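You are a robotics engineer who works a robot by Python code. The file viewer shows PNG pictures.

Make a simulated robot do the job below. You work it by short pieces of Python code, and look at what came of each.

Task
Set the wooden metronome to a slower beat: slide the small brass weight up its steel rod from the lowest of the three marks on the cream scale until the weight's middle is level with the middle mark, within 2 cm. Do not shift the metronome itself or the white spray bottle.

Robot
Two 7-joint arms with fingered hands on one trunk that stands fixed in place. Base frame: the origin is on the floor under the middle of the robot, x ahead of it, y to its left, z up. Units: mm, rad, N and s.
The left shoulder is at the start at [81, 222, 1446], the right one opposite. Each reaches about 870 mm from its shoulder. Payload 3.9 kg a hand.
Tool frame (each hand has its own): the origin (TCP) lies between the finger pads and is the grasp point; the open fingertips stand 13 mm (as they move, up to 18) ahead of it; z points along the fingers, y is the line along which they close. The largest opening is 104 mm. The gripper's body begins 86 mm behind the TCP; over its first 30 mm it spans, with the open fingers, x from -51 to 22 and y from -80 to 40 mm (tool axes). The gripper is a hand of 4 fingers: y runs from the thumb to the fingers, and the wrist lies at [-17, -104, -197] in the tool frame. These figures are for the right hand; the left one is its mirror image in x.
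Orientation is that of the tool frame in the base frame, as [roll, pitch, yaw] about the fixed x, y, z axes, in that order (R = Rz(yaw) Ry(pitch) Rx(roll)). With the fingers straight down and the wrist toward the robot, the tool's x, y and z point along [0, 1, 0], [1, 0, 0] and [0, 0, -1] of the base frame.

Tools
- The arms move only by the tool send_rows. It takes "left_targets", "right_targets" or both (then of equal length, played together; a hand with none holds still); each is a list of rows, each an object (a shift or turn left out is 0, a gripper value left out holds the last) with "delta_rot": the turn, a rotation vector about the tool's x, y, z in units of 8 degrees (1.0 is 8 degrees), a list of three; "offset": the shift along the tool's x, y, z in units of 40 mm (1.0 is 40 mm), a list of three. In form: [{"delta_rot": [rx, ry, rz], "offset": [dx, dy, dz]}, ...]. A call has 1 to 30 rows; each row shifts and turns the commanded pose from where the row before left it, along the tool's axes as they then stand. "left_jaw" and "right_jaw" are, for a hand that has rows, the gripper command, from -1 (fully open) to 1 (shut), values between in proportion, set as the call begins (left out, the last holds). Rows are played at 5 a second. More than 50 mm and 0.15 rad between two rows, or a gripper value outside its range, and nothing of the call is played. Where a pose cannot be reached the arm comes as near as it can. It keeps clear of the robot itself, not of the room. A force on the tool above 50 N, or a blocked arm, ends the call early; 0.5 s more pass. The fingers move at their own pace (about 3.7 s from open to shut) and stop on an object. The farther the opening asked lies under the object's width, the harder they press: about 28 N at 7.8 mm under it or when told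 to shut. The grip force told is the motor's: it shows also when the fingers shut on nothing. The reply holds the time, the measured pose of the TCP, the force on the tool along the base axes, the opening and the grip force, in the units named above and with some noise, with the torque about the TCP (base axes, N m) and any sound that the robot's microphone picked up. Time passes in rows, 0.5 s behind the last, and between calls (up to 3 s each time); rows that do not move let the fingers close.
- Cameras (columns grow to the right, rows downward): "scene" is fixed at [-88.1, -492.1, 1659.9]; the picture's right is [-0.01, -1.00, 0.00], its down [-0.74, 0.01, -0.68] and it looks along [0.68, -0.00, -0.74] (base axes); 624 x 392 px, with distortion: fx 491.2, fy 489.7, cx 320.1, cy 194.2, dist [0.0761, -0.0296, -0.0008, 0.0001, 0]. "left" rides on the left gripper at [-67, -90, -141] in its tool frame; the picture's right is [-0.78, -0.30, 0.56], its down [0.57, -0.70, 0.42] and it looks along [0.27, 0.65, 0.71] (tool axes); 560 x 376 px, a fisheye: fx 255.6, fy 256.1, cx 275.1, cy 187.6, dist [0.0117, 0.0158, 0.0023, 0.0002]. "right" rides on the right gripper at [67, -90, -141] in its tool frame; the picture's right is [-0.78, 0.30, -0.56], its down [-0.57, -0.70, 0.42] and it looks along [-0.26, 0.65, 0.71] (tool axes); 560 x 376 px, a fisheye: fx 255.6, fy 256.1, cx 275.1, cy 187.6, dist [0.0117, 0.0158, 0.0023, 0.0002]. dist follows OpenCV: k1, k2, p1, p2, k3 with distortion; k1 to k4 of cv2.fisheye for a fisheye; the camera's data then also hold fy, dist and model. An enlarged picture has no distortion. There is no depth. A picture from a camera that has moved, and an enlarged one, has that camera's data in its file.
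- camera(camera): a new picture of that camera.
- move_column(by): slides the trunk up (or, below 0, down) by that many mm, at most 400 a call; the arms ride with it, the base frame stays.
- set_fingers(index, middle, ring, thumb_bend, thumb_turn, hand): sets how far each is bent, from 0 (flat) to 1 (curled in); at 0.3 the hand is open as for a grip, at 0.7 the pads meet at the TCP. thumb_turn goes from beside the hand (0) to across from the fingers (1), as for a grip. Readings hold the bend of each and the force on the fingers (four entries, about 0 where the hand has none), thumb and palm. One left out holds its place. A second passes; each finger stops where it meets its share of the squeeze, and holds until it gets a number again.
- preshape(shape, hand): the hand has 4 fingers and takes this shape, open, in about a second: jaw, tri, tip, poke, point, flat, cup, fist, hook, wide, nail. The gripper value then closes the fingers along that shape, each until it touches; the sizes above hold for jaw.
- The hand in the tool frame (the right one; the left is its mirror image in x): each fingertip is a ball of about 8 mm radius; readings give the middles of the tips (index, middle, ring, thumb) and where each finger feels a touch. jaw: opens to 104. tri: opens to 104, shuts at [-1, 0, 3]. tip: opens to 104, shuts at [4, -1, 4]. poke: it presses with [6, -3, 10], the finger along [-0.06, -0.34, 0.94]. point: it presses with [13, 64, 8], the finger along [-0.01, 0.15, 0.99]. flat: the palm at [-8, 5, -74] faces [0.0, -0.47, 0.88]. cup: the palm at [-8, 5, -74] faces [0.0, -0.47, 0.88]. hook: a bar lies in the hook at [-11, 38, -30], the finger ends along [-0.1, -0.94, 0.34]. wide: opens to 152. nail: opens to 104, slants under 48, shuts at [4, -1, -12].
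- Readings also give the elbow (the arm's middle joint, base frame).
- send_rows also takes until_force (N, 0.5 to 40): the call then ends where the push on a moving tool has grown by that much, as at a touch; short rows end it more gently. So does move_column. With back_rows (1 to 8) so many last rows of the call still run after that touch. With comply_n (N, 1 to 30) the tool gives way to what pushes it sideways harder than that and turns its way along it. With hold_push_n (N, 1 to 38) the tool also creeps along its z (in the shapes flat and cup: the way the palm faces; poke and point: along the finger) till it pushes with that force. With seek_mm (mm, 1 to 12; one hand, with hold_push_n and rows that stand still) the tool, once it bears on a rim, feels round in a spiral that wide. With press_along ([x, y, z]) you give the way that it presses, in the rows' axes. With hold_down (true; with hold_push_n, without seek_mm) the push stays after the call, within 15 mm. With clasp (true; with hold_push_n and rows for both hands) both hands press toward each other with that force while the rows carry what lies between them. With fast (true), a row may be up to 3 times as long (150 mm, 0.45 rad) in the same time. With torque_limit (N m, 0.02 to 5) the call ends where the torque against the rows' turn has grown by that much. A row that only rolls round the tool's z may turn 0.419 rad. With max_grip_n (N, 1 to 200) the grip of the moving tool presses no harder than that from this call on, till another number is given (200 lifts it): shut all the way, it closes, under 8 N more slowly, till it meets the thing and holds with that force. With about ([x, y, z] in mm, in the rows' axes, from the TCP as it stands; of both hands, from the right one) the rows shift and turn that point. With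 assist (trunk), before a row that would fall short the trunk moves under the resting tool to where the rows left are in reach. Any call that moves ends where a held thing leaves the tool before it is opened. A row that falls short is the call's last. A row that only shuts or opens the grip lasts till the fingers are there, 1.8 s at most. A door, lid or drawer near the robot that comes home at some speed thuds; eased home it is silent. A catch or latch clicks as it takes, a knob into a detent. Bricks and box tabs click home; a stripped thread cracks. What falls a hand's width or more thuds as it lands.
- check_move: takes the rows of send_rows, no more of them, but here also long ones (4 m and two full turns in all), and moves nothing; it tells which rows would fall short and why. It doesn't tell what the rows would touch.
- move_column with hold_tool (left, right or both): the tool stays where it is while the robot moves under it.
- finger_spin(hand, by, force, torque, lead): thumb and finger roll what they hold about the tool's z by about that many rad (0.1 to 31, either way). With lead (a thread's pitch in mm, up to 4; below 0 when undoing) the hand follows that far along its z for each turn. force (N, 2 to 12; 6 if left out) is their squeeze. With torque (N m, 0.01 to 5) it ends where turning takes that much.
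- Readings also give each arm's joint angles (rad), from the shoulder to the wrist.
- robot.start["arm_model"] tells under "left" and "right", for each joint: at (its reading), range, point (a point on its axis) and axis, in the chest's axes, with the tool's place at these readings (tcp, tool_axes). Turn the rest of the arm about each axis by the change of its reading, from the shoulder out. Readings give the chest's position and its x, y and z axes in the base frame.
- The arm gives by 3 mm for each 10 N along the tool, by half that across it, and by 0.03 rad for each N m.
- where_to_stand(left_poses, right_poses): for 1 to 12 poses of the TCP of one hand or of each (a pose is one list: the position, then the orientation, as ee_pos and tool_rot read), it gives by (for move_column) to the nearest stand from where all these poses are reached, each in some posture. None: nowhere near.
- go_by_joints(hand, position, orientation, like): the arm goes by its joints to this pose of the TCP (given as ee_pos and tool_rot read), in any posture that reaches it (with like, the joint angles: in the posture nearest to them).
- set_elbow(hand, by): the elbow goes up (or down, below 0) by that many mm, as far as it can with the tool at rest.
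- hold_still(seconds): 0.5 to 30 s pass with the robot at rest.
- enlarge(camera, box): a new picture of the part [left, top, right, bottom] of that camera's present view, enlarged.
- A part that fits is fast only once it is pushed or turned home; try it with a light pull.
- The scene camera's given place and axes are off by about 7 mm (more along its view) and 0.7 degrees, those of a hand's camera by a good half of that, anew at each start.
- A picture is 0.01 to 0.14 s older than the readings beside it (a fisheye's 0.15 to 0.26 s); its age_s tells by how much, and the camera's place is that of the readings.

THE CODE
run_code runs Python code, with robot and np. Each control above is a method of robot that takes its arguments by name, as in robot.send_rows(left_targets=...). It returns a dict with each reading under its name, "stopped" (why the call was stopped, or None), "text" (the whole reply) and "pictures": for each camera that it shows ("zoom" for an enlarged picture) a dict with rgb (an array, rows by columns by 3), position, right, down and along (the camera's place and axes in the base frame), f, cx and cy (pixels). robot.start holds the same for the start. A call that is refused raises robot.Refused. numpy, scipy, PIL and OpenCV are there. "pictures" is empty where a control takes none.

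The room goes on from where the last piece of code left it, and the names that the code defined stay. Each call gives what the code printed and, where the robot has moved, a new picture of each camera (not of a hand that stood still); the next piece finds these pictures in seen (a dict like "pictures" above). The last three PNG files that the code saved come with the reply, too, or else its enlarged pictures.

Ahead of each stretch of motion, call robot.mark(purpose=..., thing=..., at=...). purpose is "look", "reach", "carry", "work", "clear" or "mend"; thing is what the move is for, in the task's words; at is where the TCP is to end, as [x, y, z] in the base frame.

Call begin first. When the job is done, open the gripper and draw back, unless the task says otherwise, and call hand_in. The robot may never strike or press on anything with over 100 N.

Request:
begin()

```text
The code runs in /workdir/runs/start0.
time_s: 0.0
left_ee_pos: [560.0, -68.0, 1076.0]
left_tool_rot: [-3.142, 0.001, 1.57]
left_wrist_force: [-0.4, -0.6, -1.1]
left_moment: [0.01, -0.03, 0.03]
left_finger_gap: 103.7
left_gripper_force: 0.0
left_shape: jaw
left_bend: [0.3, 0.3, 0.3, 0.3, 0.98]
left_finger forces: [0.0, 0.0, 0.1, 0.0, 0.0, 0.1]
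left_fingertips: [[-12.3, 58.8, 3.2], [10.1, 60.9, 3.6], [35.4, 59.5, 0.0], [-0.1, -59.5, 0.8]]
left_joint angles: [0.543, 0.096, -0.904, 1.543, -0.075, -1.442, 1.066]
left_elbow: [238.2, 212.8, 1201.3]
right_ee_pos: [336.4, -354.4, 1082.4]
right_tool_rot: [3.142, 0.001, 1.572]
right_wrist_force: [-0.2, -0.9, 0.1]
right_moment: [0.02, 0.0, -0.01]
right_finger_gap: 103.8
right_gripper_force: 0.0
right_shape: jaw
right_bend: [0.3, 0.3, 0.3, 0.3, 0.98]
right_finger forces: [0.0, 0.0, 0.0, 0.0, 0.1, 0.0]
right_fingertips: [[11.8, 59.6, 2.7], [-11.1, 60.1, 3.8], [-34.7, 58.8, 0.2], [-0.1, -60.6, 1.2]]
right_joint angles: [-0.691, 0.302, 0.14, 2.503, 0.407, -1.183, -0.007]
right_elbow: [-103.9, -300.2, 1218.7]
trunk travel left (down, up): [-896.0, 44.0]
chest position: [0.7, -0.6, 1442.6]
chest axes: [[1.0, 0.0002, -0.0001], [-0.0002, 1.0, 0.0001], [0.0001, -0.0001, 1.0]]
at 0 s; pictures: scene, right, left
```

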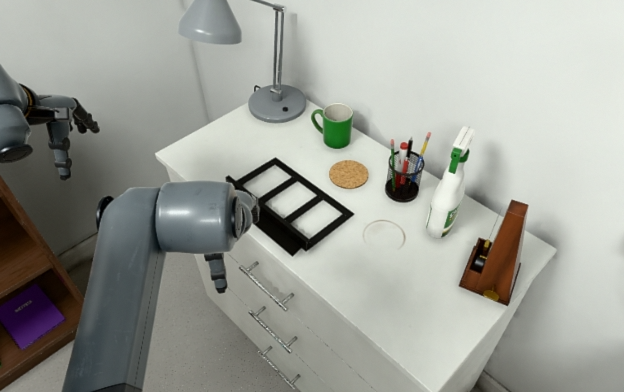

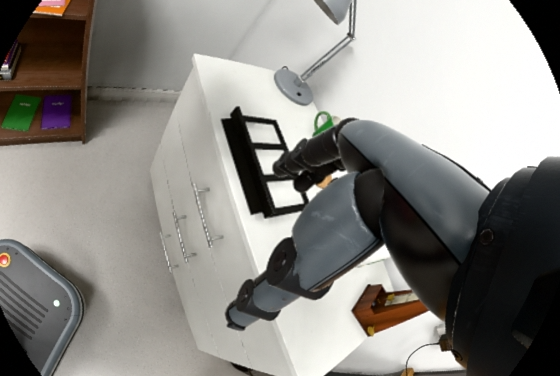

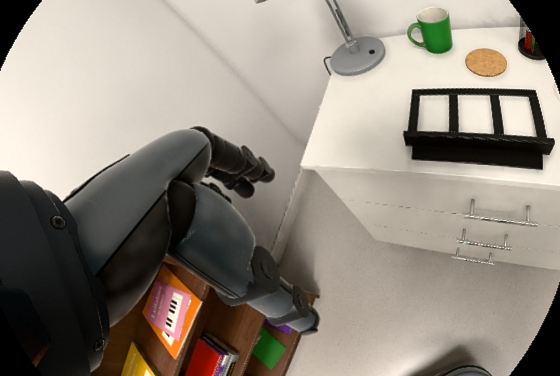

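```python
import numpy as np, cv2
from PIL import Image
print(robot.start.keys())
for k,p in robot.start['pictures'].items():
    print(k,{a:b for a,b in p.items() if a!='rgb'})
print(robot.start['arm_model'])
z1=robot.enlarge(camera='scene',box=[430,185,570,315])
z2=robot.enlarge(camera='right',box=[340,260,450,350])
for z in (z1,z2):
    p=z['pictures']['zoom']; print({a:b for a,b in p.items() if a!='rgb'},p['rgb'].shape)
```

```text
dict_keys(['stopped', 'text', 'time_s', 'left_ee_pos', 'left_tool_rot', 'left_wrist_force', 'left_moment', 'left_finger_gap', 'left_gripper_force', 'left_shape', 'left_bend', 'left_finger forces', 'left_fingertips', 'left_joint angles', 'left_elbow', 'right_ee_pos', 'right_tool_rot', 'right_wrist_force', 'right_moment', 'right_finger_gap', 'right_gripper_force', 'right_shape', 'right_bend', 'right_finger forces', 'right_fingertips', 'right_joint angles', 'right_elbow', 'trunk travel left (down, up)', 'chest position', 'chest axes', 'pictures', 'arm_model'])
scene {'position': array([ -88.1, -492.1, 1659.9]), 'right': array([-0.0068, -1.    ,  0.    ]), 'down': array([-0.7376,  0.005 , -0.6753]), 'along': array([ 0.6752, -0.0046, -0.7376]), 'f': 491.2, 'cx': 320.1, 'cy': 194.2, 'fy': 489.7, 'dist': array([ 0.0761, -0.0296, -0.0008,  0.0001,  0.    ]), 'model': 'radial', 'age_s': 0.107}
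right {'position': array([ 246.3, -287.3, 1223.2]), 'right': array([ 0.2967, -0.7765,  0.5559]), 'down': array([-0.7013, -0.5722, -0.4251]), 'along': array([ 0.6481, -0.2637, -0.7144]), 'f': 255.6, 'cx': 275.1, 'cy': 187.6, 'fy': 256.1, 'dist': array([0.0117, 0.0158, 0.0023, 0.0002]), 'model': 'fisheye', 'age_s': 0.202}
left {'position': array([ 469.2, -136.3, 1215.9]), 'right': array([-0.2949, -0.776 , -0.5575]), 'down': array([-0.7018,  0.5718, -0.4246]), 'along': array([ 0.6484,  0.2661, -0.7133]), 'f': 255.6, 'cx': 275.1, 'cy': 187.6, 'fy': 256.1, 'dist': array([0.0117, 0.0158, 0.0023, 0.0002]), 'model': 'fisheye', 'age_s': 0.218}
{'left': {'at': [0.54227, 0.09582, -0.90356, 1.54357, -0.07453, -1.44077, 1.06605], 'range': [[-1.15192, 2.96706], [-0.40143, 2.56563], [-2.56563, 2.56563], [0.03491, 2.51327], [-2.86234, 2.86234], [-2.00713, 2.00713], [-3.00197, 3.00197]], 'point': [[69.8, 153.7, 0.1], [80.4, 222.3, 2.9], [124.3, 227.0, -71.8], [240.0, 212.1, -239.9], [305.0, 119.8, -245.6], [454.9, -51.6, -170.3], [488.0, -51.5, -214.3]], 'axis': [[0.0, -0.9554, -0.2954], [0.8565, -0.1525, 0.4932], [-0.5055, -0.0541, 0.8611], [-0.7375, -0.4909, -0.4638], [-0.4614, 0.8677, -0.1848], [-0.6987, -0.4838, -0.527], [-0.6019, -0.0007, 0.7986]], 'slides': [False, False, False, False, False, False, False], 'tcp': [559.4, -68.2, -366.9], 'tool_axes': [[-0.0006, 1.0, 0.0004], [1.0, 0.0006, 0.0001], [0.0001, 0.0004, -1.0]]}, 'right': {'at': [-0.69063, 0.30264, 0.13945, 2.50228, 0.40684, -1.18316, -0.00646], 'range': [[-1.15192, 2.96706], [-0.40143, 2.56563], [-2.56563, 2.56563], [0.03491, 2.51327], [-2.86234, 2.86234], [-2.00713, 2.00713], [-3.00197, 3.00197]], 'point': [[69.8, -153.4, 0.1], [56.8, -221.5, 4.6], [1.5, -241.5, -59.2], [-104.7, -297.6, -224.9], [7.7, -310.0, -223.5], [231.5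, -372.8, -164.5], [264.6, -372.8, -208.4]], 'axis': [[0.0, -0.9553, 0.2956], [-0.7709, 0.1883, 0.6085], [-0.637, -0.2304, -0.7357], [-0.1055, -0.9193, 0.3792], [0.9668, -0.0056, 0.2555], [-0.0048, -1.0, -0.0037], [0.602, 0.0, -0.7985]], 'slides': [False, False, False, False, False, False, False], 'tcp': [336.0, -356.0, -361.0], 'tool_axes': [[-0.0002, 1.0, -0.0002], [1.0, 0.0002, 0.0002], [0.0002, -0.0002, -1.0]]}}
{'position': array([ -88.1, -492.1, 1659.9]), 'right': array([-0.0068, -1.    ,  0.    ]), 'down': array([-0.7376,  0.005 , -0.6753]), 'along': array([ 0.6752, -0.0046, -0.7376]), 'f': 1473.7, 'cx': -220.1, 'cy': 27.4, 'age_s': 0.107} (388, 624, 3)
{'position': array([ 246.3, -287.3, 1223.2]), 'right': array([ 0.2967, -0.7765,  0.5559]), 'down': array([-0.7013, -0.5722, -0.4251]), 'along': array([ 0.6481, -0.2637, -0.7144]), 'f': 820.3, 'cx': -218.5, 'cy': -202.5, 'age_s': 0.202} (560, 560, 3)
at 0 s; pictures: 002_zoom.png, 003_zoom.png
```

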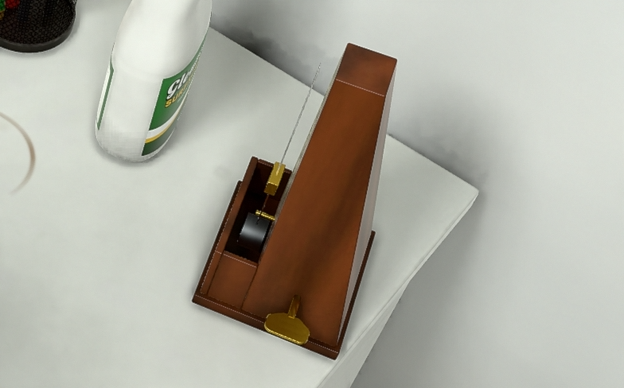

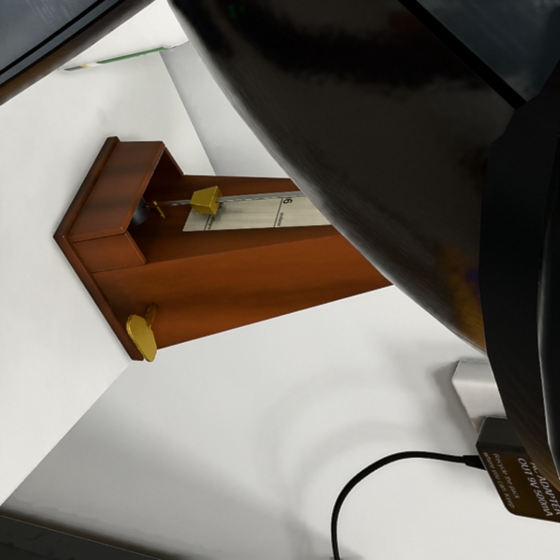

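```python
Z={}
def zoom(cam,box,name):
    z=robot.enlarge(camera=cam,box=box)['pictures']['zoom']; Z[name]=z
    print(name,z['rgb'].shape,z['f'],z['cx'],z['cy']); return z
Z['s1']=z1['pictures']['zoom'];Z['r1']=z2['pictures']['zoom']
zoom('scene',[455,200,535,285],'s2')
zoom('right',[365,275,425,325],'r2')
zoom('left',[440,0,560,150],'l2')
```

```text
s2 (388, 624, 3) 2253.7 -481.7 -26.6
r2 (560, 560, 3) 1579.1 -602.1 -543.9
l2 (560, 560, 3) 283.7 -48.6 608.2
at 0 s; pictures: 004_zoom.png, 005_zoom.png, 006_zoom.png
```

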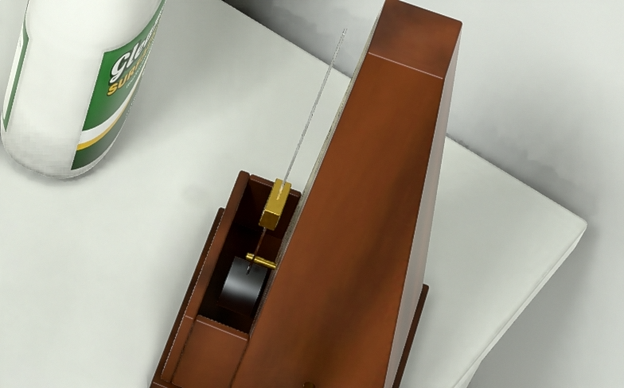

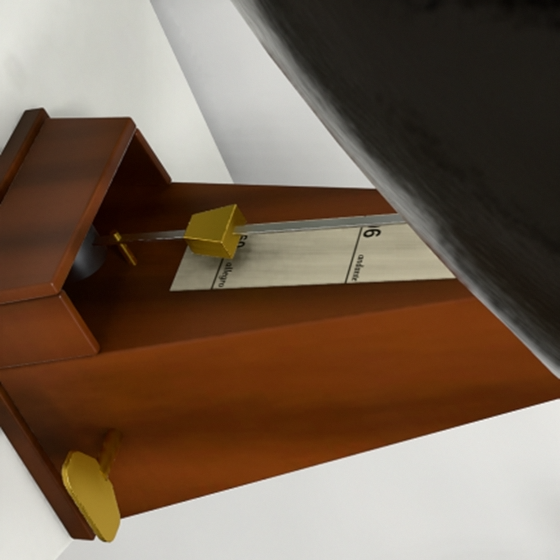

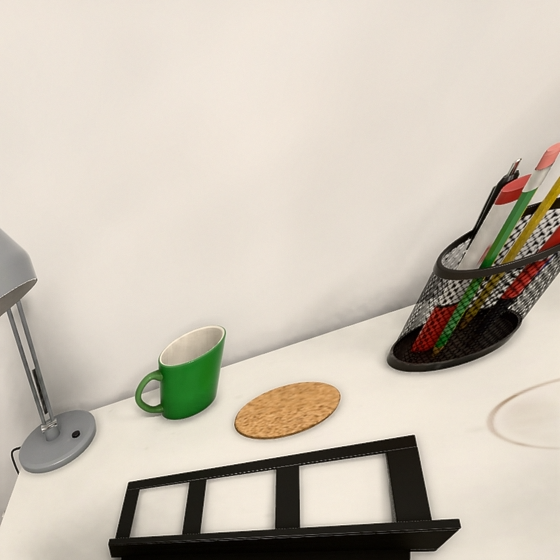

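```python
def ray(p,u,v):
    if 'dist' in p and p.get('model')=='fisheye':
        K=np.array([[p['f'],0,p['cx']],[0,p['fy'],p['cy']],[0,0,1]])
        x,y=cv2.fisheye.undistortPoints(np.array([[[u,v]]],float),K,np.array(p['dist']))[0,0]
    elif 'dist' in p:
        K=np.array([[p['f'],0,p['cx']],[0,p['fy'],p['cy']],[0,0,1]])
        x,y=cv2.undistortPoints(np.array([[[u,v]]],float),K,np.array(p['dist']))[0,0]
    else:
        x,y=(u-p['cx'])/p['f'],(v-p['cy'])/p['f']
    d=np.array(p['right'])*x+np.array(p['down'])*y+np.array(p['along'])
    return np.array(p['position'],float),d/np.linalg.norm(d)
def tri(*rs):
    A=np.zeros((3,3));b=np.zeros(3)
    for o,d in rs:
        M=np.eye(3)-np.outer(d,d);A+=M;b+=M@o
    X=np.linalg.solve(A,b)
    return X,[round(float(np.linalg.norm(np.cross(X-o,d))),1) for o,d in rs]
def onz(r,z):
    o,d=r; return o+d*(z-o[2])/d[2]
def proj(p,X):
    v=np.array(X,float)-p['position']; c=np.array([v@p['right'],v@p['down'],v@p['along']])
    if 'dist' in p:
        K=np.array([[p['f'],0,p['cx']],[0,p['fy'],p['cy']],[0,0,1]])
        if p['model']=='fisheye':
            return cv2.fisheye.projectPoints(c.reshape(1,1,3),np.zeros(3),np.zeros(3),K,np.array(p['dist']))[0].ravel()
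        return cv2.projectPoints(c.reshape(1,1,3),np.zeros(3),np.zeros(3),K,np.array(p['dist']))[0].ravel()
    return np.array([p['f']*c[0]/c[2]+p['cx'],p['f']*c[1]/c[2]+p['cy']])
np.set_printoptions(precision=3,suppress=True)
S0=robot.start['pictures']
pts={'weight':[('s2',275,204),('r2',216,231)],
'pivot front':[('s2',249,257),('r2',117,236)],
'pivot back':[('s2',276,266),('r2',135,264)],
'key':[('s1',287,328),('r2',90,496)],
'base front near':[('s1',193,298),('r1',56,236)],
'base back near':[('s1',339,353),('r1',139,360)],
'base front far':[('s1',239,181),('r1',116,138)],
'box top front far':[('s2',241,172),('r2',132,118)],
'box top front near':[('s2',186,316),('r2',60,294)],
}
for k,v in pts.items():
    print(k,*tri(*[ray(Z[n],a,b) for n,a,b in v]))
print('table corner left front',tri(ray(S0['scene'],155,154),ray(S0['right'],194,54),ray(S0['left'],302,164)))
print('coaster',tri(ray(S0['scene'],349,174),ray(S0['left'],486,62)))
print('lamp btn',tri(ray(S0['scene'],285.5,109),ray(S0['left'],372,52),ray(S0['right'],299,95)))
```

```text
weight [ 507.584 -830.284  858.106] [1.5, 1.5]
pivot front [ 507.494 -828.275  818.588] [1.8, 1.8]
pivot back [ 502.209 -839.403  818.306] [1.4, 1.4]
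key [ 421.404 -831.066  806.803] [0.3, 0.3]
base front near [ 469.78  -786.409  767.89 ] [0.9, 0.9]
base back near [ 421.892 -875.38   771.858] [0.3, 0.3]
base front far [ 567.008 -838.233  774.805] [1.6, 1.6]
box top front far [ 555.963 -835.044  819.855] [2.6, 2.6]
box top front near [ 471.405 -791.034  823.761] [1.0, 1.0]
table corner left front (array([862.725, -62.816, 789.715]), [10.8, 7.6, 3.3])
coaster (array([ 800.765, -572.379,  766.306]), [0.7, 0.7])
lamp btn (array([1046.542, -396.061,  791.938]), [8.1, 1.2, 7.7])
at 0 s; pictures: none, as the robot has not moved
```

```python
n=np.array([0.473,0.881,0]);n/=np.linalg.norm(n);w=np.array([n[1],-n[0],0]);up=np.array([0,0,1.])
W0=np.array([507.6,-830.3,858.1])
def loc(X): 
    d=np.array(X)-W0; return np.array([d@w,d@n,d[2]])
def onplane(r,P,N):
    o,d=r; return o+d*((P-o)@N)/(d@N)
for k,v in pts.items(): print(k,loc(tri(*[ray(Z[nn],a,b) for nn,a,b in v])[0]))
print('rod top',loc(onplane(ray(Z['s2'],345,29),W0,w)))
print('rod at weight top',loc(onplane(ray(Z['s2'],279.5,195),W0,w)))
print('rod at pivot',loc(onplane(ray(Z['s2'],254,258),W0,w)))
for nm,uv in {'bottle base near':(435,238),'bottle base l':(426,228),'pen cup':(402,190),'tbl back right':(556,250),'tbl front left':(155,154),'tbl right edge':(440,390),'tbl front edge':(428,390),'frame corner':(354,214)}.items():
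    X=onz(ray(S0['scene'],*uv),765);print(nm,X,loc(X))
print('shelf',onz(ray(S0['scene'],84,300),0),onz(ray(S0['scene'],0,385),0),onz(ray(S0['right'],85,142),0))
zoom('scene',[410,115,500,245],'s3')
zoom('scene',[472,228,502,270],'s4')
zoom('right',[380,287,402,307],'r3')
```

```text
weight [-0.022  0.007  0.006]
pivot front [ -1.051   1.734 -39.512]
pivot back [ -0.444 -10.57  -39.794]
key [-75.58  -41.448 -51.297]
base front near [-54.082  20.78  -90.21 ]
base back near [-54.189 -80.26  -86.242]
base front far [ 56.094  21.112 -83.295]
box top front far [ 44.854  18.697 -38.245]
box top front near [-50.463  17.474 -34.339]
rod top [  0.      0.231 115.185]
rod at weight top [ 0.    -0.87   4.614]
rod at pivot [ -0.     -1.086 -42.863]
bottle base near [ 593.824 -757.972  765.   ] [ 41.755 104.511 -93.1  ]
bottle base l [ 622.954 -742.109  765.   ] [ 59.915 132.266 -93.1  ]
pen cup [ 743.861 -701.225  765.   ] [147.101 225.479 -93.1  ]
tbl back right [  560.037 -1016.426   765.   ] [ 134.242 -139.182  -93.1  ]
tbl front left [878.543 -61.819 765.   ] [-36.693 852.534 -93.1  ]
tbl right edge [ 253.026 -708.944  765.   ] [-281.696  -13.5    -93.1  ]
tbl front edge [ 252.94  -687.571  765.   ] [-291.882    5.29   -93.1  ]
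frame corner [ 666.429 -577.954  765.   ] [ 20.57  297.459 -93.1  ]
shelf [894.729 390.939   0.   ] [581.717 559.323   0.   ] [819.94  332.816   0.   ]
s3 (388, 624, 3) 1469.1 -88.3 236.3
s4 (388, 624, 3) 4555.6 -1221.8 -311.5
r3 (560, 560, 3) 2089.1 -807.3 -744.1
at 0 s; pictures: 007_zoom.png, 008_zoom.png, 009_zoom.png
```

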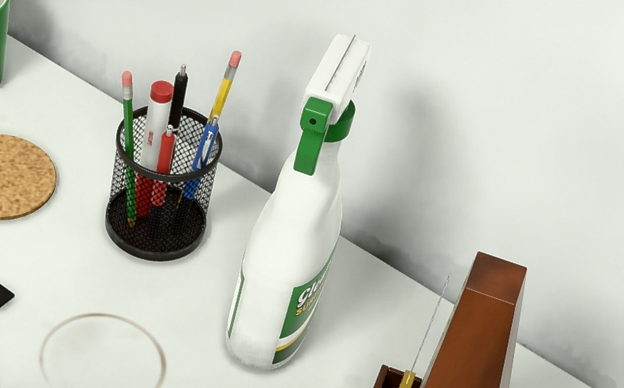

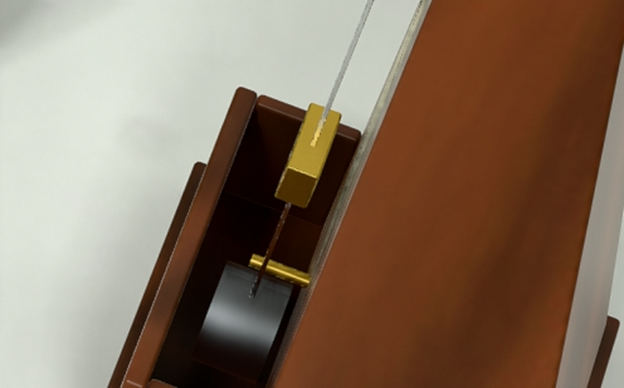

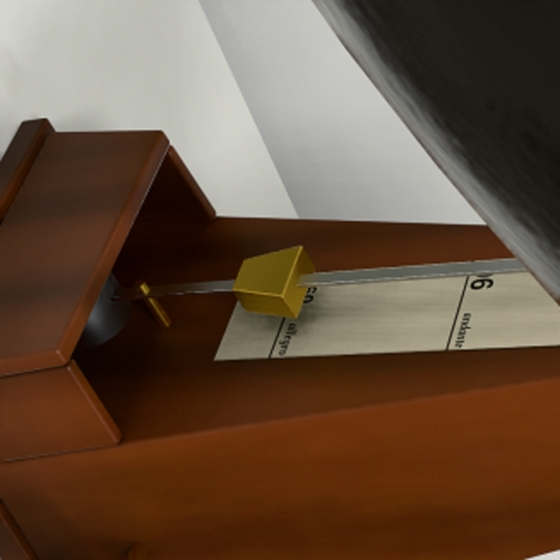

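```python
def L2B(a,b,c): return W0+a*w+b*n+c*up
for uv in [(226,345),(240,364),(262,371),(283,362),(300,345)]:
    print('bottle base',loc(onz(ray(Z['s3'],*uv),770)))
for uv in [(65,69),(120,60),(172,48)]:
    print('bottle r',loc(onplane(ray(Z['r1'],*uv),L2B(0,92,0),n)))
for ww in (70,85,100):
    print('neck',loc(onplane(ray(Z['s3'],335,125),L2B(ww,0,0),w)))
for ww in (10,25,40,55):
    print('nozzle',loc(onplane(ray(Z['s3'],313,120),L2B(ww,0,0),w)),'trigger',loc(onplane(ray(Z['s3'],303,173),L2B(ww,0,0),w)))
print('weight corners')
for nm,a,b in [('top front far',(310,103),(302,246)),('top front near',(286,167),(282,294)),('top back near',(316,178),(298,316)),('top back far',(340,113),(315,268)),('bot front near',(276,197),(234,290)),('bot back near',(305,207),(249,312))]:
    X,e=tri(ray(Z['s4'],*a),ray(Z['r3'],*b));print(nm,loc(X),e)
print('face')
for uv,ww in [((365,52),-20),((386,0),18),((247,338),-42)]:
    print(loc(onplane(ray(Z['s2'],*uv),L2B(ww,0,0),w)))
for nn in (-11,-13,-15):
    print(nn,[loc(onplane(ray(Z['r3'],*uv),L2B(0,nn,0),n)) for uv in [(215,360),(269,357),(447,350),(466,277)]])
```

```text
bottle base [ 48.193 129.933 -88.1  ]
bottle base [ 35.701 114.29  -88.1  ]
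bottle base [ 37.126  97.329 -88.1  ]
bottle base [ 52.821  85.97  -88.1  ]
bottle base [ 74.775  79.605 -88.1  ]
bottle r [ 50.262  92.    -81.253]
bottle r [ 44.075  92.    -25.698]
bottle r [44.063 92.    18.832]
neck [ 70.     99.925 138.409]
neck [ 85.    101.589 125.226]
neck [100.    103.253 112.043]
nozzle [ 10.    106.645 189.443] trigger [ 10.    103.927 145.04 ]
nozzle [ 25.    108.598 176.223] trigger [ 25.    105.822 130.861]
nozzle [ 40.    110.551 163.004] trigger [ 40.    107.716 116.683]
nozzle [ 55.    112.504 149.784] trigger [ 55.    109.61  102.505]
weight corners
top front far [7.965 3.648 7.752] [1.9, 1.9]
top front near [-11.021   3.609   7.199] [2.0, 2.0]
top back near [-11.43   -2.885   7.849] [2.0, 2.0]
top back far [ 8.05  -2.998  7.586] [1.6, 1.6]
bot front near [-6.965  3.036 -8.493] [1.9, 1.9]
bot back near [-7.481 -3.352 -7.779] [1.7, 1.7]
face
[-20.     -9.43  126.894]
[ 18.    -10.477 120.551]
[-42.    -10.134 -45.399]
-11 [array([-13.724, -11.   , -19.996]), array([-13.659, -11.   ,  -3.862]), array([-14.51, -11.  ,  45.28]), array([ 12.52 , -11.   ,  44.565])]
-13 [array([-11.136, -13.   , -22.102]), array([-11.071, -13.   ,  -5.88 ]), array([-11.926, -13.   ,  43.532]), array([ 15.252, -13.   ,  42.812])]
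-15 [array([ -8.548, -15.   , -24.207]), array([ -8.482, -15.   ,  -7.897]), array([ -9.343, -15.   ,  41.783]), array([ 17.983, -15.   ,  41.06 ])]
at 0 s; pictures: none, as the robot has not moved
```

```python
from scipy.spatial.transform import Rotation as Rot, Slerp
def Rtool(t,psi):
    t=np.radians(t);psi=np.radians(psi)
    y=w*np.cos(psi)+n*np.sin(psi); f=-n*np.cos(psi)+w*np.sin(psi)
    z=f*np.cos(t)-up*np.sin(t); x=np.cross(y,z)
    return np.column_stack([x,y,z])
def rpy(R): return Rot.from_matrix(R).as_euler('xyz')
for t in (15,20):
    Rg=Rtool(t,5)
    poses=[list(map(float,np.r_[L2B(*l),rpy(Rg)])) for l in [(-40,55,20),(0,4,5),(0,4,55),(-40,55,60)]]
    r=robot.where_to_stand(right_poses=poses);print(t,r['text'])
    print('wrist',L2B(0,4,5)+Rg@np.array([-17,-104,-197]))
AM=robot.start['arm_model']['right']
def fk(q,chest):
    R=np.eye(3);p=np.zeros(3);P=[]
    for i in range(7):
        a=np.array(AM['axis'][i]);c=np.array(AM['point'][i])
        P.append(R@c+p+chest)
        Ri=Rot.from_rotvec(a/np.linalg.norm(a)*(q[i]-AM['at'][i])).as_matrix()
        p=p+R@(c-Ri@c);R=R@Ri
    return R@np.array(AM['tcp'])+p+chest,R@np.array(AM['tool_axes']).T,P
from scipy.optimize import least_squares
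def ik(X,Rt,chest,q0):
    lo,hi=np.array(AM['range']).T
    def f(q):
        p,R,_=fk(q,chest);return np.r_[(p-X)/100,Rot.from_matrix(R.T@Rt).as_rotvec(),0.003*(q-q0)]
    s=least_squares(f,np.clip(q0,lo+1e-3,hi-1e-3),bounds=(lo,hi));return s.x,np.linalg.norm(s.fun[:6])
for by in (-150,-200,-250,-300):
    ch=np.array([0.7,-0.6,1442.6+by]);q,e=ik(L2B(0,4,5),Rtool(18,5),ch,np.array(AM['at']));print(by,q,round(e,3),fk(q,ch)[2][3])
```

```text
15 by: -500.0
wrist [ 487.245 -614.938  930.508]
20 by: -500.0
wrist [ 484.649 -620.987  946.453]
-150 [ 0.738  0.857 -2.566  0.279  0.766 -0.475  1.409] 0.178 [ 236.661 -415.332 1143.218]
-200 [ 0.817  0.861 -2.566  0.306  0.951 -0.586  1.176] 0.005 [ 253.245 -412.099 1107.224]
-250 [ 0.47   0.92  -0.511  0.519 -0.44  -0.747  0.604] 0.0 [ 213.446 -432.818 1044.61 ]
-300 [ 0.377  0.964 -0.296  0.75  -0.41  -0.836  0.387] 0.0 [ 190.396 -447.788  997.785]
at 0 s; pictures: scene
```

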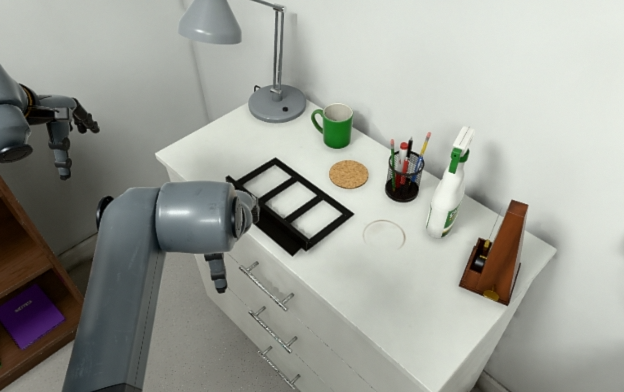

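```python
def pose(r): return np.array(r['right_ee_pos'],float),Rot.from_euler('xyz',r['right_tool_rot']).as_matrix()
def rows_from(P,Rs):
    rows=[]
    for i in range(1,len(P)):
        rows.append({'offset':list(map(float,Rs[i-1].T@(P[i]-P[i-1])/40)),'delta_rot':list(map(float,Rot.from_matrix(Rs[i-1].T@Rs[i]).as_rotvec()/np.radians(8)))})
    return rows
def line(p0,R0,p1,R1,N,ease=True):
    s=np.linspace(0,1,N+1)
    if ease: s=0.5*s+0.5*(1-np.cos(np.pi*s))/2
    sl=Slerp([0,1],Rot.from_matrix([R0,R1]))
    return [p0+(p1-p0)*k for k in s],[sl(min(k,1)).as_matrix() for k in s]
p0,R0=pose(robot.start)
Rg=Rtool(18,5)
r=robot.check_move(right_targets=rows_from(*line(p0,R0,L2B(0,4,5),Rg,20)));print(r['text'])
for l in [(-40,55,20),(0,4,5),(0,4,55)]:
  for t,ps in [(18,5),(18,10),(25,5)]:
    print(l,t,ps,robot.where_to_stand(right_poses=[list(map(float,np.r_[L2B(*l),rpy(Rtool(t,ps))]))])['text'])
print(np.degrees(Rot.from_matrix(R0.T@Rg).magnitude()))
for by in (-350,-400,-450,-500):
    ch=np.array([0.7,-0.6,1442.6+by]);q,e=ik(L2B(0,4,5),Rtool(18,5),ch,np.array(AM['at']));print(by,q,round(e,3),fk(q,ch)[2][3])
```

```text
right hand would fall short: row 15, 16, 17, 18, 19, 20 (row 15: the arm is stretched; short by 4.0 mm and 0.017 rad; the last pose is in reach with the trunk moved by -350.0 mm; with assist the robot looks for a place from which the rows are in reach)
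right fingertips at the last pose, as now bent (base frame): [[563.0, -851.0, 850.0], [561.0, -859.0, 872.0], [559.0, -862.0, 896.0], [453.0, -806.0, 862.0]]
(-40, 55, 20) 18 5 by: -500.0
(-40, 55, 20) 18 10 by: -500.0
(-40, 55, 20) 25 5 by: -400.0
(0, 4, 5) 18 5 by: -500.0
(0, 4, 5) 18 10 by: -500.0
(0, 4, 5) 25 5 by: -500.0
(0, 4, 55) 18 5 by: -400.0
(0, 4, 55) 18 10 by: -400.0
(0, 4, 55) 25 5 by: -400.0
75.12987734168023
-350 [ 0.339  1.008 -0.189  0.901 -0.34  -0.909  0.231] 0.0 [ 179.15  -458.13   956.205]
-400 [ 0.332  1.058 -0.126  1.005 -0.261 -0.974  0.107] 0.0 [ 174.467 -467.043  918.941]
-450 [ 0.351  1.113 -0.089  1.074 -0.182 -1.033  0.004] 0.0 [ 174.423 -474.791  885.244]
-500 [ 0.395  1.171 -0.073  1.112 -0.108 -1.084 -0.087] 0.0 [ 178.215 -480.877  854.345]
at 0 s; pictures: scene
```

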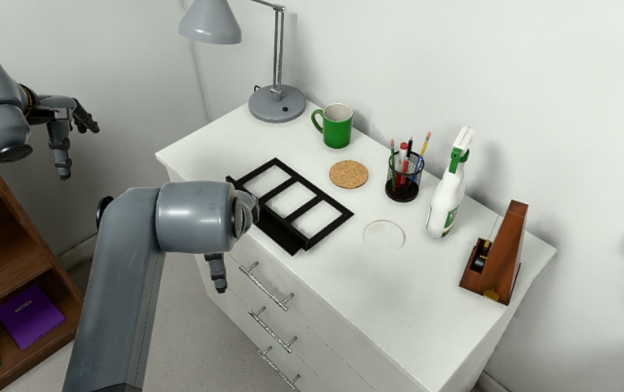

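```python
def show(r):
    p,R=pose(r)
    print('stopped',r['stopped'],'t',r['time_s'],'pos',p,'loc',loc(p),'gap',r['right_finger_gap'],'grip',r['right_gripper_force'])
    F=np.array(r['right_wrist_force']);print(' F(w,n,z)',np.array([F@w,F@n,F[2]]),'fingers',r['right_finger forces'],'bend',r['right_bend'])
    print(' tips loc',[loc(p+R@np.array(t)).round(1) for t in r['right_fingertips']])
    print(' tips tool',r['right_fingertips'],'q',r['right_joint angles'],'elbow',r['right_elbow'],'chest',r['chest position'])
Pst=L2B(-55,58,15);Rg=Rtool(18,6)
robot.mark(purpose='reach',thing='small brass weight',at=list(map(float,Pst)))
r=robot.preshape(shape='tip',hand='right');show(r)
r=robot.move_column(by=-180);show(r)
p,R=pose(r)
rows=rows_from(*line(p,R,Pst,Rg,16))
c=robot.check_move(right_targets=rows);print(c['text'])
if 'fall short' not in c['text'] or 'no row' in c['text'].lower():
    r=robot.send_rows(right_targets=rows,right_jaw=0.17);show(r)
    if r['stopped'] is None:
        r=robot.move_column(by=-180,hold_tool='right');show(r)
print(r['text'])
```

```text
stopped None t 0.9 pos [ 336.2 -354.5 1082.5] loc [-376.077  338.126  224.4  ] gap 98.1 grip 0.1
 F(w,n,z) [ 0.481  0.372 -0.5  ] fingers [0.0, 0.0, 0.1, 0.0, 0.0, 0.0] bend [0.32, 0.9, 0.93, 0.3, 0.98]
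 tips loc [array([-330.9,  375.6,  221.3]), array([-372.6,  326.8,  265.1]), array([-367.5,  308.5,  276.1]), array([-429.4,  309.3,  223.2])]
 tips tool [[11.6, 57.6, 3.1], [-11.7, -2.3, -40.7], [-30.2, -6.5, -51.7], [-0.1, -60.6, 1.2]] q [-0.691, 0.302, 0.14, 2.503, 0.407, -1.183, -0.007] elbow [-105.2, -300.7, 1218.2] chest [0.6, -0.6, 1442.6]
stopped None t 3.6 pos [ 336.2 -355.8  903.4] loc [-375.463  336.981   45.3  ] gap 98.3 grip 0.0
 F(w,n,z) [-0.286 -0.948 -0.2  ] fingers [0.0, 0.0, 0.0, 0.0, 0.0, 0.0] bend [0.32, 0.93, 0.95, 0.3, 0.98]
 tips loc [array([-330.2,  374.5,   42.3]), array([-373.6,  325.5,   91.4]), array([-367.3,  307.3,   99.6]), array([-428.8,  308.2,   44. ])]
 tips tool [[11.6, 57.6, 3.1], [-11.0, -3.7, -46.1], [-30.1, -6.8, -54.3], [-0.1, -60.6, 1.2]] q [-0.688, 0.302, 0.141, 2.501, 0.407, -1.185, -0.007] elbow [-103.0, -295.8, 1037.8] chest [-0.6, 0.1, 1263.5]
every row is in reach
right fingertips at the last pose, as now bent (base frame): [[540.0, -775.0, 859.0], [499.0, -715.0, 896.0], [496.0, -712.0, 917.0], [430.0, -732.0, 871.0]]
stopped None t 7.3 pos [ 488.4 -753.5  870.5] loc [-53.245  58.582  12.4  ] gap 42.9 grip 0.1
 F(w,n,z) [-0.799 -0.202  1.   ] fingers [0.1, 0.0, 0.0, 0.0, 0.0, 0.0] bend [0.54, 0.93, 0.95, 0.54, 1.0]
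 tips loc [array([-25.9,  60.2,   2.5]), array([-61.1,  98.5,  37.1]), array([-64.4, 100.1,  57.7]), array([-84.2,  52.8,  11.5])]
 tips tool [[9.1, 27.4, 4.2], [-11.0, -3.7, -46.1], [-30.1, -6.8, -54.3], [0.1, -31.4, 2.7]] q [0.237, 0.682, -0.075, 0.77, -0.836, -0.85, 0.548] elbow [168.0, -400.1, 1052.0] chest [0.9, -0.3, 1263.0]
stopped None t 10.5 pos [ 487.  -752.5  870.8] loc [-54.951  58.801  12.7  ] gap 42.9 grip 0.0
 F(w,n,z) [-0.305 -0.277 -0.2  ] fingers [0.0, 0.0, 0.0, 0.1, 0.0, 0.0] bend [0.54, 0.93, 0.95, 0.54, 1.0]
 tips loc [array([-27.6,  60.4,   2.8]), array([-62.8,  98.6,  37.4]), array([-66.1, 100.2,  58.1]), array([-85.9,  53.1,  11.8])]
 tips tool [[9.1, 27.4, 4.2], [-11.0, -3.7, -46.1], [-30.1, -6.8, -54.3], [0.1, -31.4, 2.7]] q [0.145, 0.806, 0.127, 1.325, -0.492, -1.101, 0.002] elbow [138.3, -430.9, 894.5] chest [0.4, 1.0, 1084.6]
time_s: 10.5
left_ee_pos: [559.2, -68.5, 717.7]
left_tool_rot: [-3.142, 0.001, 1.57]
left_wrist_force: [0.4, -0.4, 0.0]
left_moment: [0.01, -0.01, -0.02]
left_finger_gap: 103.7
left_gripper_force: 0.1
left_shape: jaw
left_bend: [0.3, 0.3, 0.3, 0.3, 0.98]
left_finger forces: [0.1, 0.0, 0.1, 0.0, 0.1, 0.1]
left_fingertips: [[-12.3, 58.8, 3.2], [10.1, 60.9, 3.6], [35.4, 59.5, 0.0], [-0.1, -59.5, 0.8]]
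left_joint angles: [0.545, 0.096, -0.904, 1.543, -0.073, -1.442, 1.066]
left_elbow: [237.1, 212.5, 847.3]
right_ee_pos: [487.0, -752.5, 870.8]
right_tool_rot: [3.14, 1.256, 1.179]
right_wrist_force: [-0.4, -0.1, -0.2]
right_moment: [-0.01, 0.03, 0.01]
right_finger_gap: 42.9
right_gripper_force: 0.0
right_shape: tip
right_bend: [0.54, 0.93, 0.95, 0.54, 1.0]
right_finger forces: [0.0, 0.0, 0.0, 0.1, 0.0, 0.0]
right_fingertips: [[9.1, 27.4, 4.2], [-11.0, -3.7, -46.1], [-30.1, -6.8, -54.3], [0.1, -31.4, 2.7]]
right_joint angles: [0.145, 0.806, 0.127, 1.325, -0.492, -1.101, 0.002]
right_elbow: [138.3, -430.9, 894.5]
trunk travel left (down, up): [-536.0, 404.0]
chest position: [0.4, 1.0, 1084.6]
chest axes: [[1.0, 0.0, 0.0], [0.0, 1.0, 0.0001], [0.0, -0.0001, 1.0]]
at 11 s; pictures: scene, right, left
```

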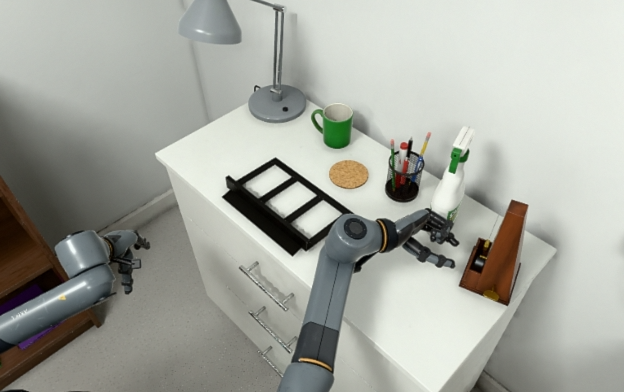

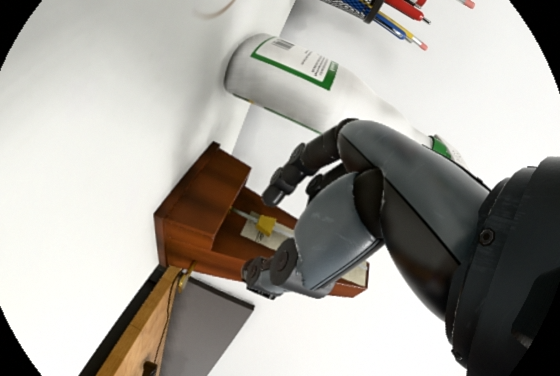

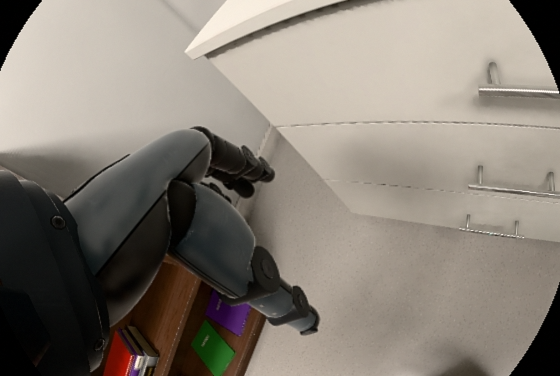

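```python
rS=r;SS=dict(seen)
zoom('scene',[405,195,525,290],'s5')
zoom('right',[222,178,312,262],'r4')
zoom('right',[145,20,400,310],'r5')
p,R=pose(r)
for nm in ('s5','r4','r5'):
    print(nm,'W0',proj(Z[nm],W0),'index',proj(Z[nm],p+R@np.array(r['right_fingertips'][0])),'thumb',proj(Z[nm],p+R@np.array(r['right_fingertips'][3])))
print(loc(Z['r4']['position']))
```

```text
s5 (388, 624, 3) 2012.2 -275.7 -3.4
r4 (560, 560, 3) 1530.3 331.0 76.9
r5 (560, 560, 3) 398.2 286.1 334.2
s5 W0 [399.932 199.555] index [265.541 189.94 ] thumb [246.602 271.817]
r4 W0 [235.865 270.466] index [318.809 169.174] thumb [222.843 635.767]
r5 W0 [261.345 384.568] index [282.928 358.211] thumb [257.956 479.623]
[-160.107  202.446   -6.4  ]
at 11 s; pictures: 030_zoom.png, 031_zoom.png, 032_zoom.png
```

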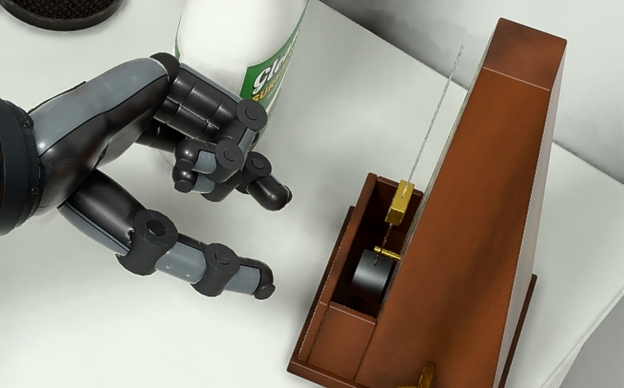

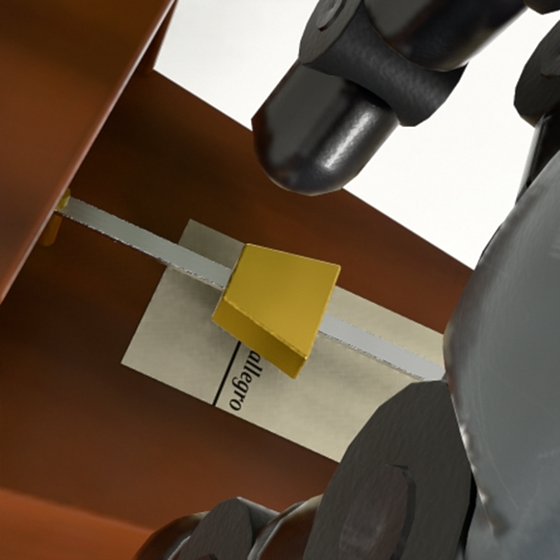

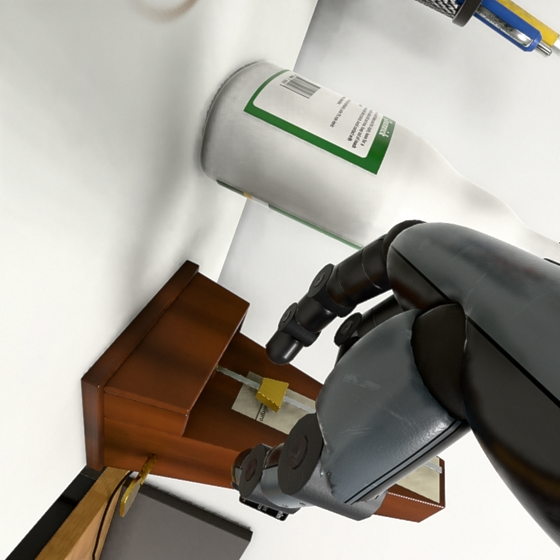

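```python
zoom('scene',[435,228,500,275],'s6')
zoom('right',[148,135,262,295],'r6')
zoom('right',[228,240,300,310],'r7')
for nm in ('s6','r6','r7'):
    print(nm,[proj(Z[nm],p+R@np.array(t)) for t in r['right_fingertips']], [8*Z[nm]['f']/((p+R@np.array(t)-Z[nm]['position'])@Z[nm]['along']) for t in r['right_fingertips']])
```

```text
s6 (388, 624, 3) 4066.1 -898.5 -278.8
r6 (560, 560, 3) 786.8 526.6 177.8
r7 (560, 560, 3) 1781.7 365.3 -370.0
s6 [array([195.198, 111.886]), array([22.036, 68.351]), array([25.822, 21.247]), array([156.927, 277.338])] [np.float64(32.66795692628331), np.float64(33.842124564602074), np.float64(34.441932178906306), np.float64(34.17101443718139)]
r6 [array([520.332, 225.243]), array([706.784, 307.064]), array([813.934, 363.43 ]), array([470.991, 465.14 ])] [np.float64(32.428641038901475), np.float64(43.922999279511295), np.float64(44.810229344284245), np.float64(40.031529503464796)]
r7 [array([ 351.106, -262.567]), array([773.325, -77.283]), array([1015.965,   50.357]), array([239.375, 280.678])] [np.float64(73.43430317617026), np.float64(99.46315177466354), np.float64(101.47227455860605), np.float64(90.65096100193598)]
at 11 s; pictures: 033_zoom.png, 034_zoom.png, 035_zoom.png
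```

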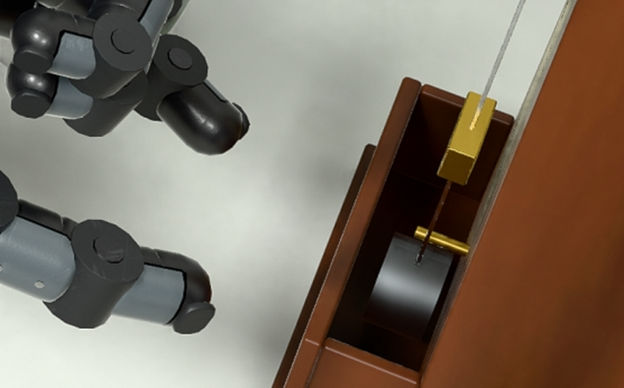

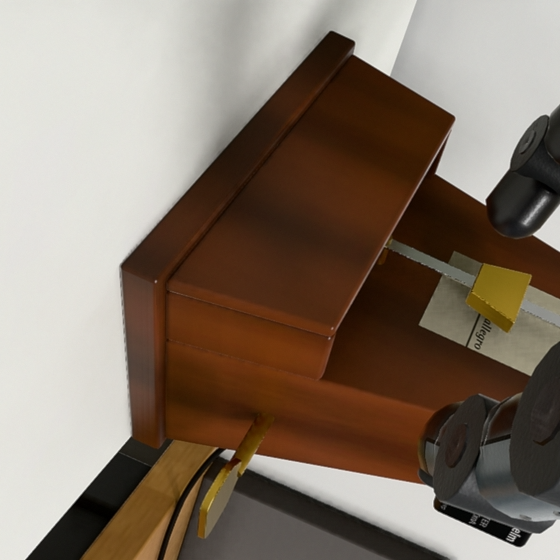

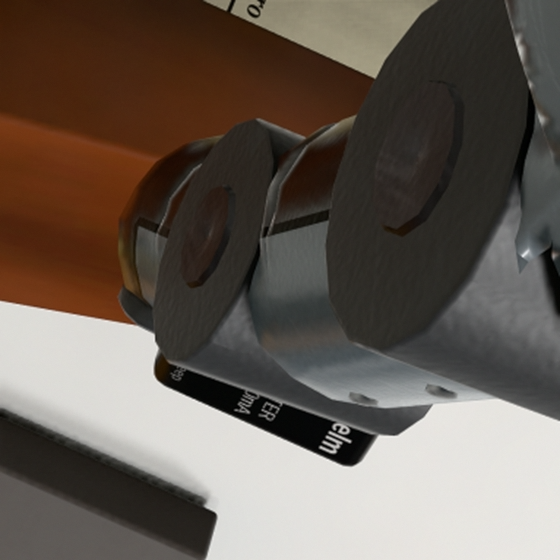

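```python
obs={
'wTFF':[('s4',310,103),('r3',302,246),('r4',341,266)],
'wTFN':[('s4',286,167),('r3',282,294),('r4',305,360)],
'wTBN':[('s4',316,178),('r3',298,316),('r4',295,379)],
'wBFN':[('s4',276,197),('r3',234,290),('r4',223,299)],
'wBBN':[('s4',305,207),('r3',249,312),('r4',212,319)],
'wBFF':[('r3',246,260),('r4',245,243)],
'wTBF':[('s4',340,113),('r3',315,268)],
'pivot':[('s4',252,261),('r3',143,286)],
'boxFF':[('s6',406,78),('r3',163,131),('r6',454,117)],
'boxFN':[('s6',306,340),('r3',60,362),('r6',332,331)],
'baseFF':[('s6',367,145),('r3',46,119),('r6',353,42)],
'baseFN':[('s1',193,297),('r6',157,281)],
'scaleBN':[('r3',215,360),('r4',121,363)],
'markN':[('r3',269,357),('r4',214,405)],
}
p,R=pose(rS);tipsS=[p+R@np.array(t) for t in rS['right_fingertips']]
known=[(tipsS[0],[('s6',212,124),('r4',308,138)]),(tipsS[3],[('s6',178,290),('r7',208,230)])]
def corr(nm,x):
    z=dict(Z[nm]);e=x[:6] if nm[0]=='s' else x[6:12]
    A=np.column_stack([z['right'],z['down'],z['along']])
    z['position']=z['position']+A@e[:3];B=A@Rot.from_rotvec(e[3:]).as_matrix()
    z['right'],z['down'],z['along']=B.T;return z
def mmres(z,X,u,v):
    return (proj(z,X)-[u,v])/z['f']*((X-z['position'])@z['along'])
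def BA():
    keys=list(obs)
    def f(x):
        res=[x[:3]/[5,5,9],x[3:6]/0.009,x[6:9]/[3,3,5],x[9:12]/0.005]
        C={nm:corr(nm,x) for nm in Z if nm[0] in 'sr'}
        for i,k in enumerate(keys):
            X=x[12+3*i:15+3*i]
            for nm,u,v in obs[k]: res.append(mmres(C[nm],X,u,v)/(2.5 if nm in('r1','r2','r3') else 0.5))
        for X,o in known:
            for nm,u,v in o: res.append(mmres(C[nm],X,u,v)/0.7)
        return np.concatenate(res)
    x0=np.r_[np.zeros(12),np.concatenate([tri(*[ray(Z[a],b,c) for a,b,c in obs[k]])[0] for k in keys])]
    s=least_squares(f,x0,x_scale=np.r_[[1,1,1,.002,.002,.002]*2,np.ones(len(x0)-12)])
    print('cost',s.cost,'cam',s.x[:12],'tip res',s.fun[-4*len(known):])
    return s.x,{k:s.x[12+3*i:15+3*i] for i,k in enumerate(keys)}
xb,PT=BA()
for k in PT: print(k,loc(PT[k]))
for a,b in [('boxFF','boxFN'),('baseFF','baseFN')]:
    d=loc(PT[a])-loc(PT[b]);print('yaw',np.degrees(np.arctan2(d[1],d[0])))
c5=corr('r5',xb)
for uv in [(218,181),(290,215),(362,248),(203,165),(203,120),(222,78),(262,60),(400,125)]:
    o,d=ray(c5,*uv);print(uv,[loc(onplane((o,d),L2B(a,0,0),w)).round(0) for a in (40,60,80)])
for uv in [(226,345),(240,364),(262,371),(283,362),(300,345)]:
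    print('bottle base',loc(onz(ray(corr('s3',xb),*uv),775)))
```

```text
cost 7.325096788972419 cam [-1.218  3.029  2.162  0.005 -0.003 -0.003  2.091  3.624 -2.218 -0.001
 -0.003 -0.007] tip res [ 0.736  0.584 -0.34   0.09  -0.756  0.389  1.288 -0.206]
wTFF [-1.269  8.717 18.266]
wTFN [-20.925   8.476  18.255]
wTBN [-20.656   2.159  18.379]
wBFN [-16.573   8.056   2.773]
wBBN [-16.268   1.767   2.678]
wBFF [-4.511  8.044  2.401]
wTBF [-1.117  2.214 18.266]
pivot [-11.032   7.641 -27.21 ]
boxFF [ 35.044  23.604 -26.775]
boxFN [-56.528  22.356 -26.065]
baseFF [ 45.059  26.721 -69.273]
baseFN [-66.644  26.222 -68.668]
scaleBN [-26.786  -4.471  -7.625]
markN [-27.073  -4.017   8.465]
yaw 0.7803882806572878
yaw 0.2562020723186069
(218, 181) [array([ 40.,  93., -67.]), array([ 60.,  82., -73.]), array([ 80.,  71., -79.])]
(290, 215) [array([ 40.,  92., -23.]), array([ 60.,  82., -25.]), array([ 80.,  71., -27.])]
(362, 248) [array([40., 93., 22.]), array([60., 82., 24.]), array([80., 71., 26.])]
(203, 165) [array([ 40.,  97., -77.]), array([ 60.,  87., -84.]), array([ 80.,  77., -91.])]
(203, 120) [array([ 40., 120., -81.]), array([ 60., 112., -89.]), array([ 80., 103., -96.])]
(222, 78) [array([ 40., 141., -76.]), array([ 60., 135., -83.]), array([ 80., 129., -90.])]
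(262, 60) [array([ 40., 155., -59.]), array([ 60., 151., -65.]), array([ 80., 146., -70.])]
(400, 125) [array([ 40., 156.,   9.]), array([ 60., 151.,  10.]), array([ 80., 147.,  11.])]
bottle base [ 46.508 135.213 -83.1  ]
bottle base [ 34.072 119.593 -83.1  ]
bottle base [ 35.532 102.731 -83.1  ]
bottle base [ 51.223  91.506 -83.1  ]
bottle base [ 73.153  85.275 -83.1  ]
at 11 s; pictures: none, as the robot has not moved
```

```python
Wold=W0.copy()
W0=L2B(-10.8,5.1,10.4);print('W',W0)
def pinchR(t,psi):
    ut=np.array([7.8,31,1.2]);ut/=np.linalg.norm(ut)
    zt=np.array([0,0,1.]);zt-=ut*(zt@ut);zt/=np.linalg.norm(zt)
    return Rtool(t,psi)@np.column_stack([np.cross(ut,zt),ut,zt]).T
PC=np.array([4,-1.6,3.5])
p,R=pose(rS)
prof=[]
for uv in [(280,318),(322,266),(360,246),(395,225),(420,220),(450,223),(480,232),(520,250)]:
    o,d=ray(c5,*uv);o=R.T@(o-p);d=R.T@d
    for xx in (12,20):
        prof.append(o+d*(xx-o[0])/d[0])
    print(uv,prof[-2].round(0),prof[-1].round(0))
print('bottle outline',[loc(onz(ray(corr('s3',xb),*uv),785)).round(0) for uv in [(224,335),(228,353),(240,364),(262,371),(283,362),(300,345)]])
print('tangents',[[loc(onplane(ray(c5,*uv),L2B(a,0,0),w)).round(0) for a in (30,50,70)] for uv in [(290,215),(400,125)]])
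for t,ps in [(24,4),(30,4),(30,7)]:
    Rp=pinchR(t,ps);P=L2B(0,1,-1)-Rp@PC
    print(t,ps,[loc(P+Rp@q).round(0) for q in prof[5::2]+[np.array([22,40,-86]),np.array([-51,40,-86])]],'cam',loc(P+Rp@np.array([67,-90,-141])))
```

```text
W [ 500.497 -820.698  868.5  ]
(280, 318) [12. 57. 17.] [20. 33. -8.]
(322, 266) [ 12.  80. -12.] [ 20.  52. -33.]
(360, 246) [ 12.  63. -47.] [ 20.  39. -62.]
(395, 225) [ 12.  55. -70.] [ 20.  31. -81.]
(420, 220) [ 12.  42. -84.] [ 20.  20. -93.]
(450, 223) [ 12.  24. -97.] [  20.    5. -104.]
(480, 232) [  12.    7. -107.] [  20.   -9. -112.]
(520, 250) [  12.  -10. -116.] [  20.  -24. -120.]
bottle outline [array([ 57., 133., -84.]), array([ 42., 125., -84.]), array([ 37., 113., -84.]), array([ 38.,  97., -84.]), array([ 54.,  86., -84.]), array([ 75.,  79., -84.])]
tangents [[array([ 30.,  99., -31.]), array([ 50.,  88., -33.]), array([ 70.,  77., -35.])], [array([ 30., 155.,  -3.]), array([ 50., 151.,  -1.]), array([ 70., 146.,  -0.])]]
24 4 [array([36., 67., 21.]), array([27., 84., 27.]), array([15., 95., 29.]), array([ -1., 105.,  30.]), array([-15., 113.,  30.]), array([-30., 120.,  30.]), array([35., 90., 29.]), array([20., 59., 94.])] cam [-86.921 158.447 -18.861]
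30 4 [array([36., 64., 27.]), array([27., 81., 35.]), array([15., 91., 39.]), array([ -1., 101.,  41.]), array([-15., 109.,  42.]), array([-30., 116.,  42.]), array([35., 86., 38.]), array([20., 49., 99.])] cam [-86.989 159.418  -1.711]
30 7 [array([33., 66., 27.]), array([23., 82., 35.]), array([10., 92., 39.]), array([ -6., 101.,  41.]), array([-20., 108.,  42.]), array([-36., 114.,  42.]), array([31., 88., 38.]), array([18., 50., 99.])] cam [-95.161 154.648  -1.711]
at 11 s; pictures: none, as the robot has not moved
```

```python
def bez(ctrl,R0,R1,N,rot_end=0.8):
    from math import comb
    s=np.linspace(0,1,N+1);s=0.4*s+0.6*(1-np.cos(np.pi*s))/2
    m=len(ctrl)-1;sl=Slerp([0,1],Rot.from_matrix([R0,R1]))
    return [sum(comb(m,i)*k**i*(1-k)**(m-i)*np.array(c) for i,c in enumerate(ctrl)) for k in s],[sl(min(k/rot_end,1)).as_matrix() for k in s]
Rp=pinchR(27,4)
def T(a,b,c): return L2B(a,b,c)-Rp@PC
robot.mark(purpose='reach',thing='small brass weight',at=list(map(float,T(0,1,-1))))
p,R=pose(r)
rows=rows_from(*bez([p,T(-10,48,10),T(0,35,6),T(0,6,0)],R,Rp,10))
c=robot.check_move(right_targets=rows);print(c['text'])
if 'every row is in reach' in c['text']:
    r=robot.send_rows(right_targets=rows);show(r)
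    p,R=pose(r);print('pinch centre',loc(p+R@PC),'rot err',Rot.from_matrix(R.T@Rp).as_rotvec())
    zoom('scene',[455,222,510,272],'s7')
    zoom('right',[215,170,330,300],'r8')
```

```text
every row is in reach
right fingertips at the last pose, as now bent (base frame): [[531.0, -828.0, 870.0], [513.0, -779.0, 903.0], [504.0, -776.0, 922.0], [477.0, -803.0, 865.0]]
stopped None t 13.0 pos [ 504.7 -814.5  872. ] loc [0.771 7.449 3.5  ] gap 42.9 grip 0.1
 F(w,n,z) [ 0.406 -0.122 -0.3  ] fingers [0.0, 0.0, 0.1, 0.1, 0.1, 0.0] bend [0.54, 0.93, 0.95, 0.54, 1.0]
 tips loc [array([29.7,  7.6,  0. ]), array([-9.5, 43.2, 33. ]), array([-17.3,  41.7,  52.5]), array([-29.5,   5.5,  -5. ])]
 tips tool [[9.1, 27.4, 4.2], [-11.0, -3.7, -46.1], [-30.1, -6.8, -54.3], [0.1, -31.4, 2.7]] q [0.309, 0.836, 0.166, 1.007, -0.562, -0.915, 0.305] elbow [177.6, -436.4, 914.8] chest [0.5, 0.8, 1084.6]
pinch centre [ 0.38   6.22  -1.899] rot err [-0.003  0.001  0.005]
s7 (388, 624, 3) 3827.3 -941.8 -215.6
r8 (560, 560, 3) 1023.9 291.4 71.4
at 13 s; pictures: scene, right, 038_zoom.png, 039_zoom.png
```

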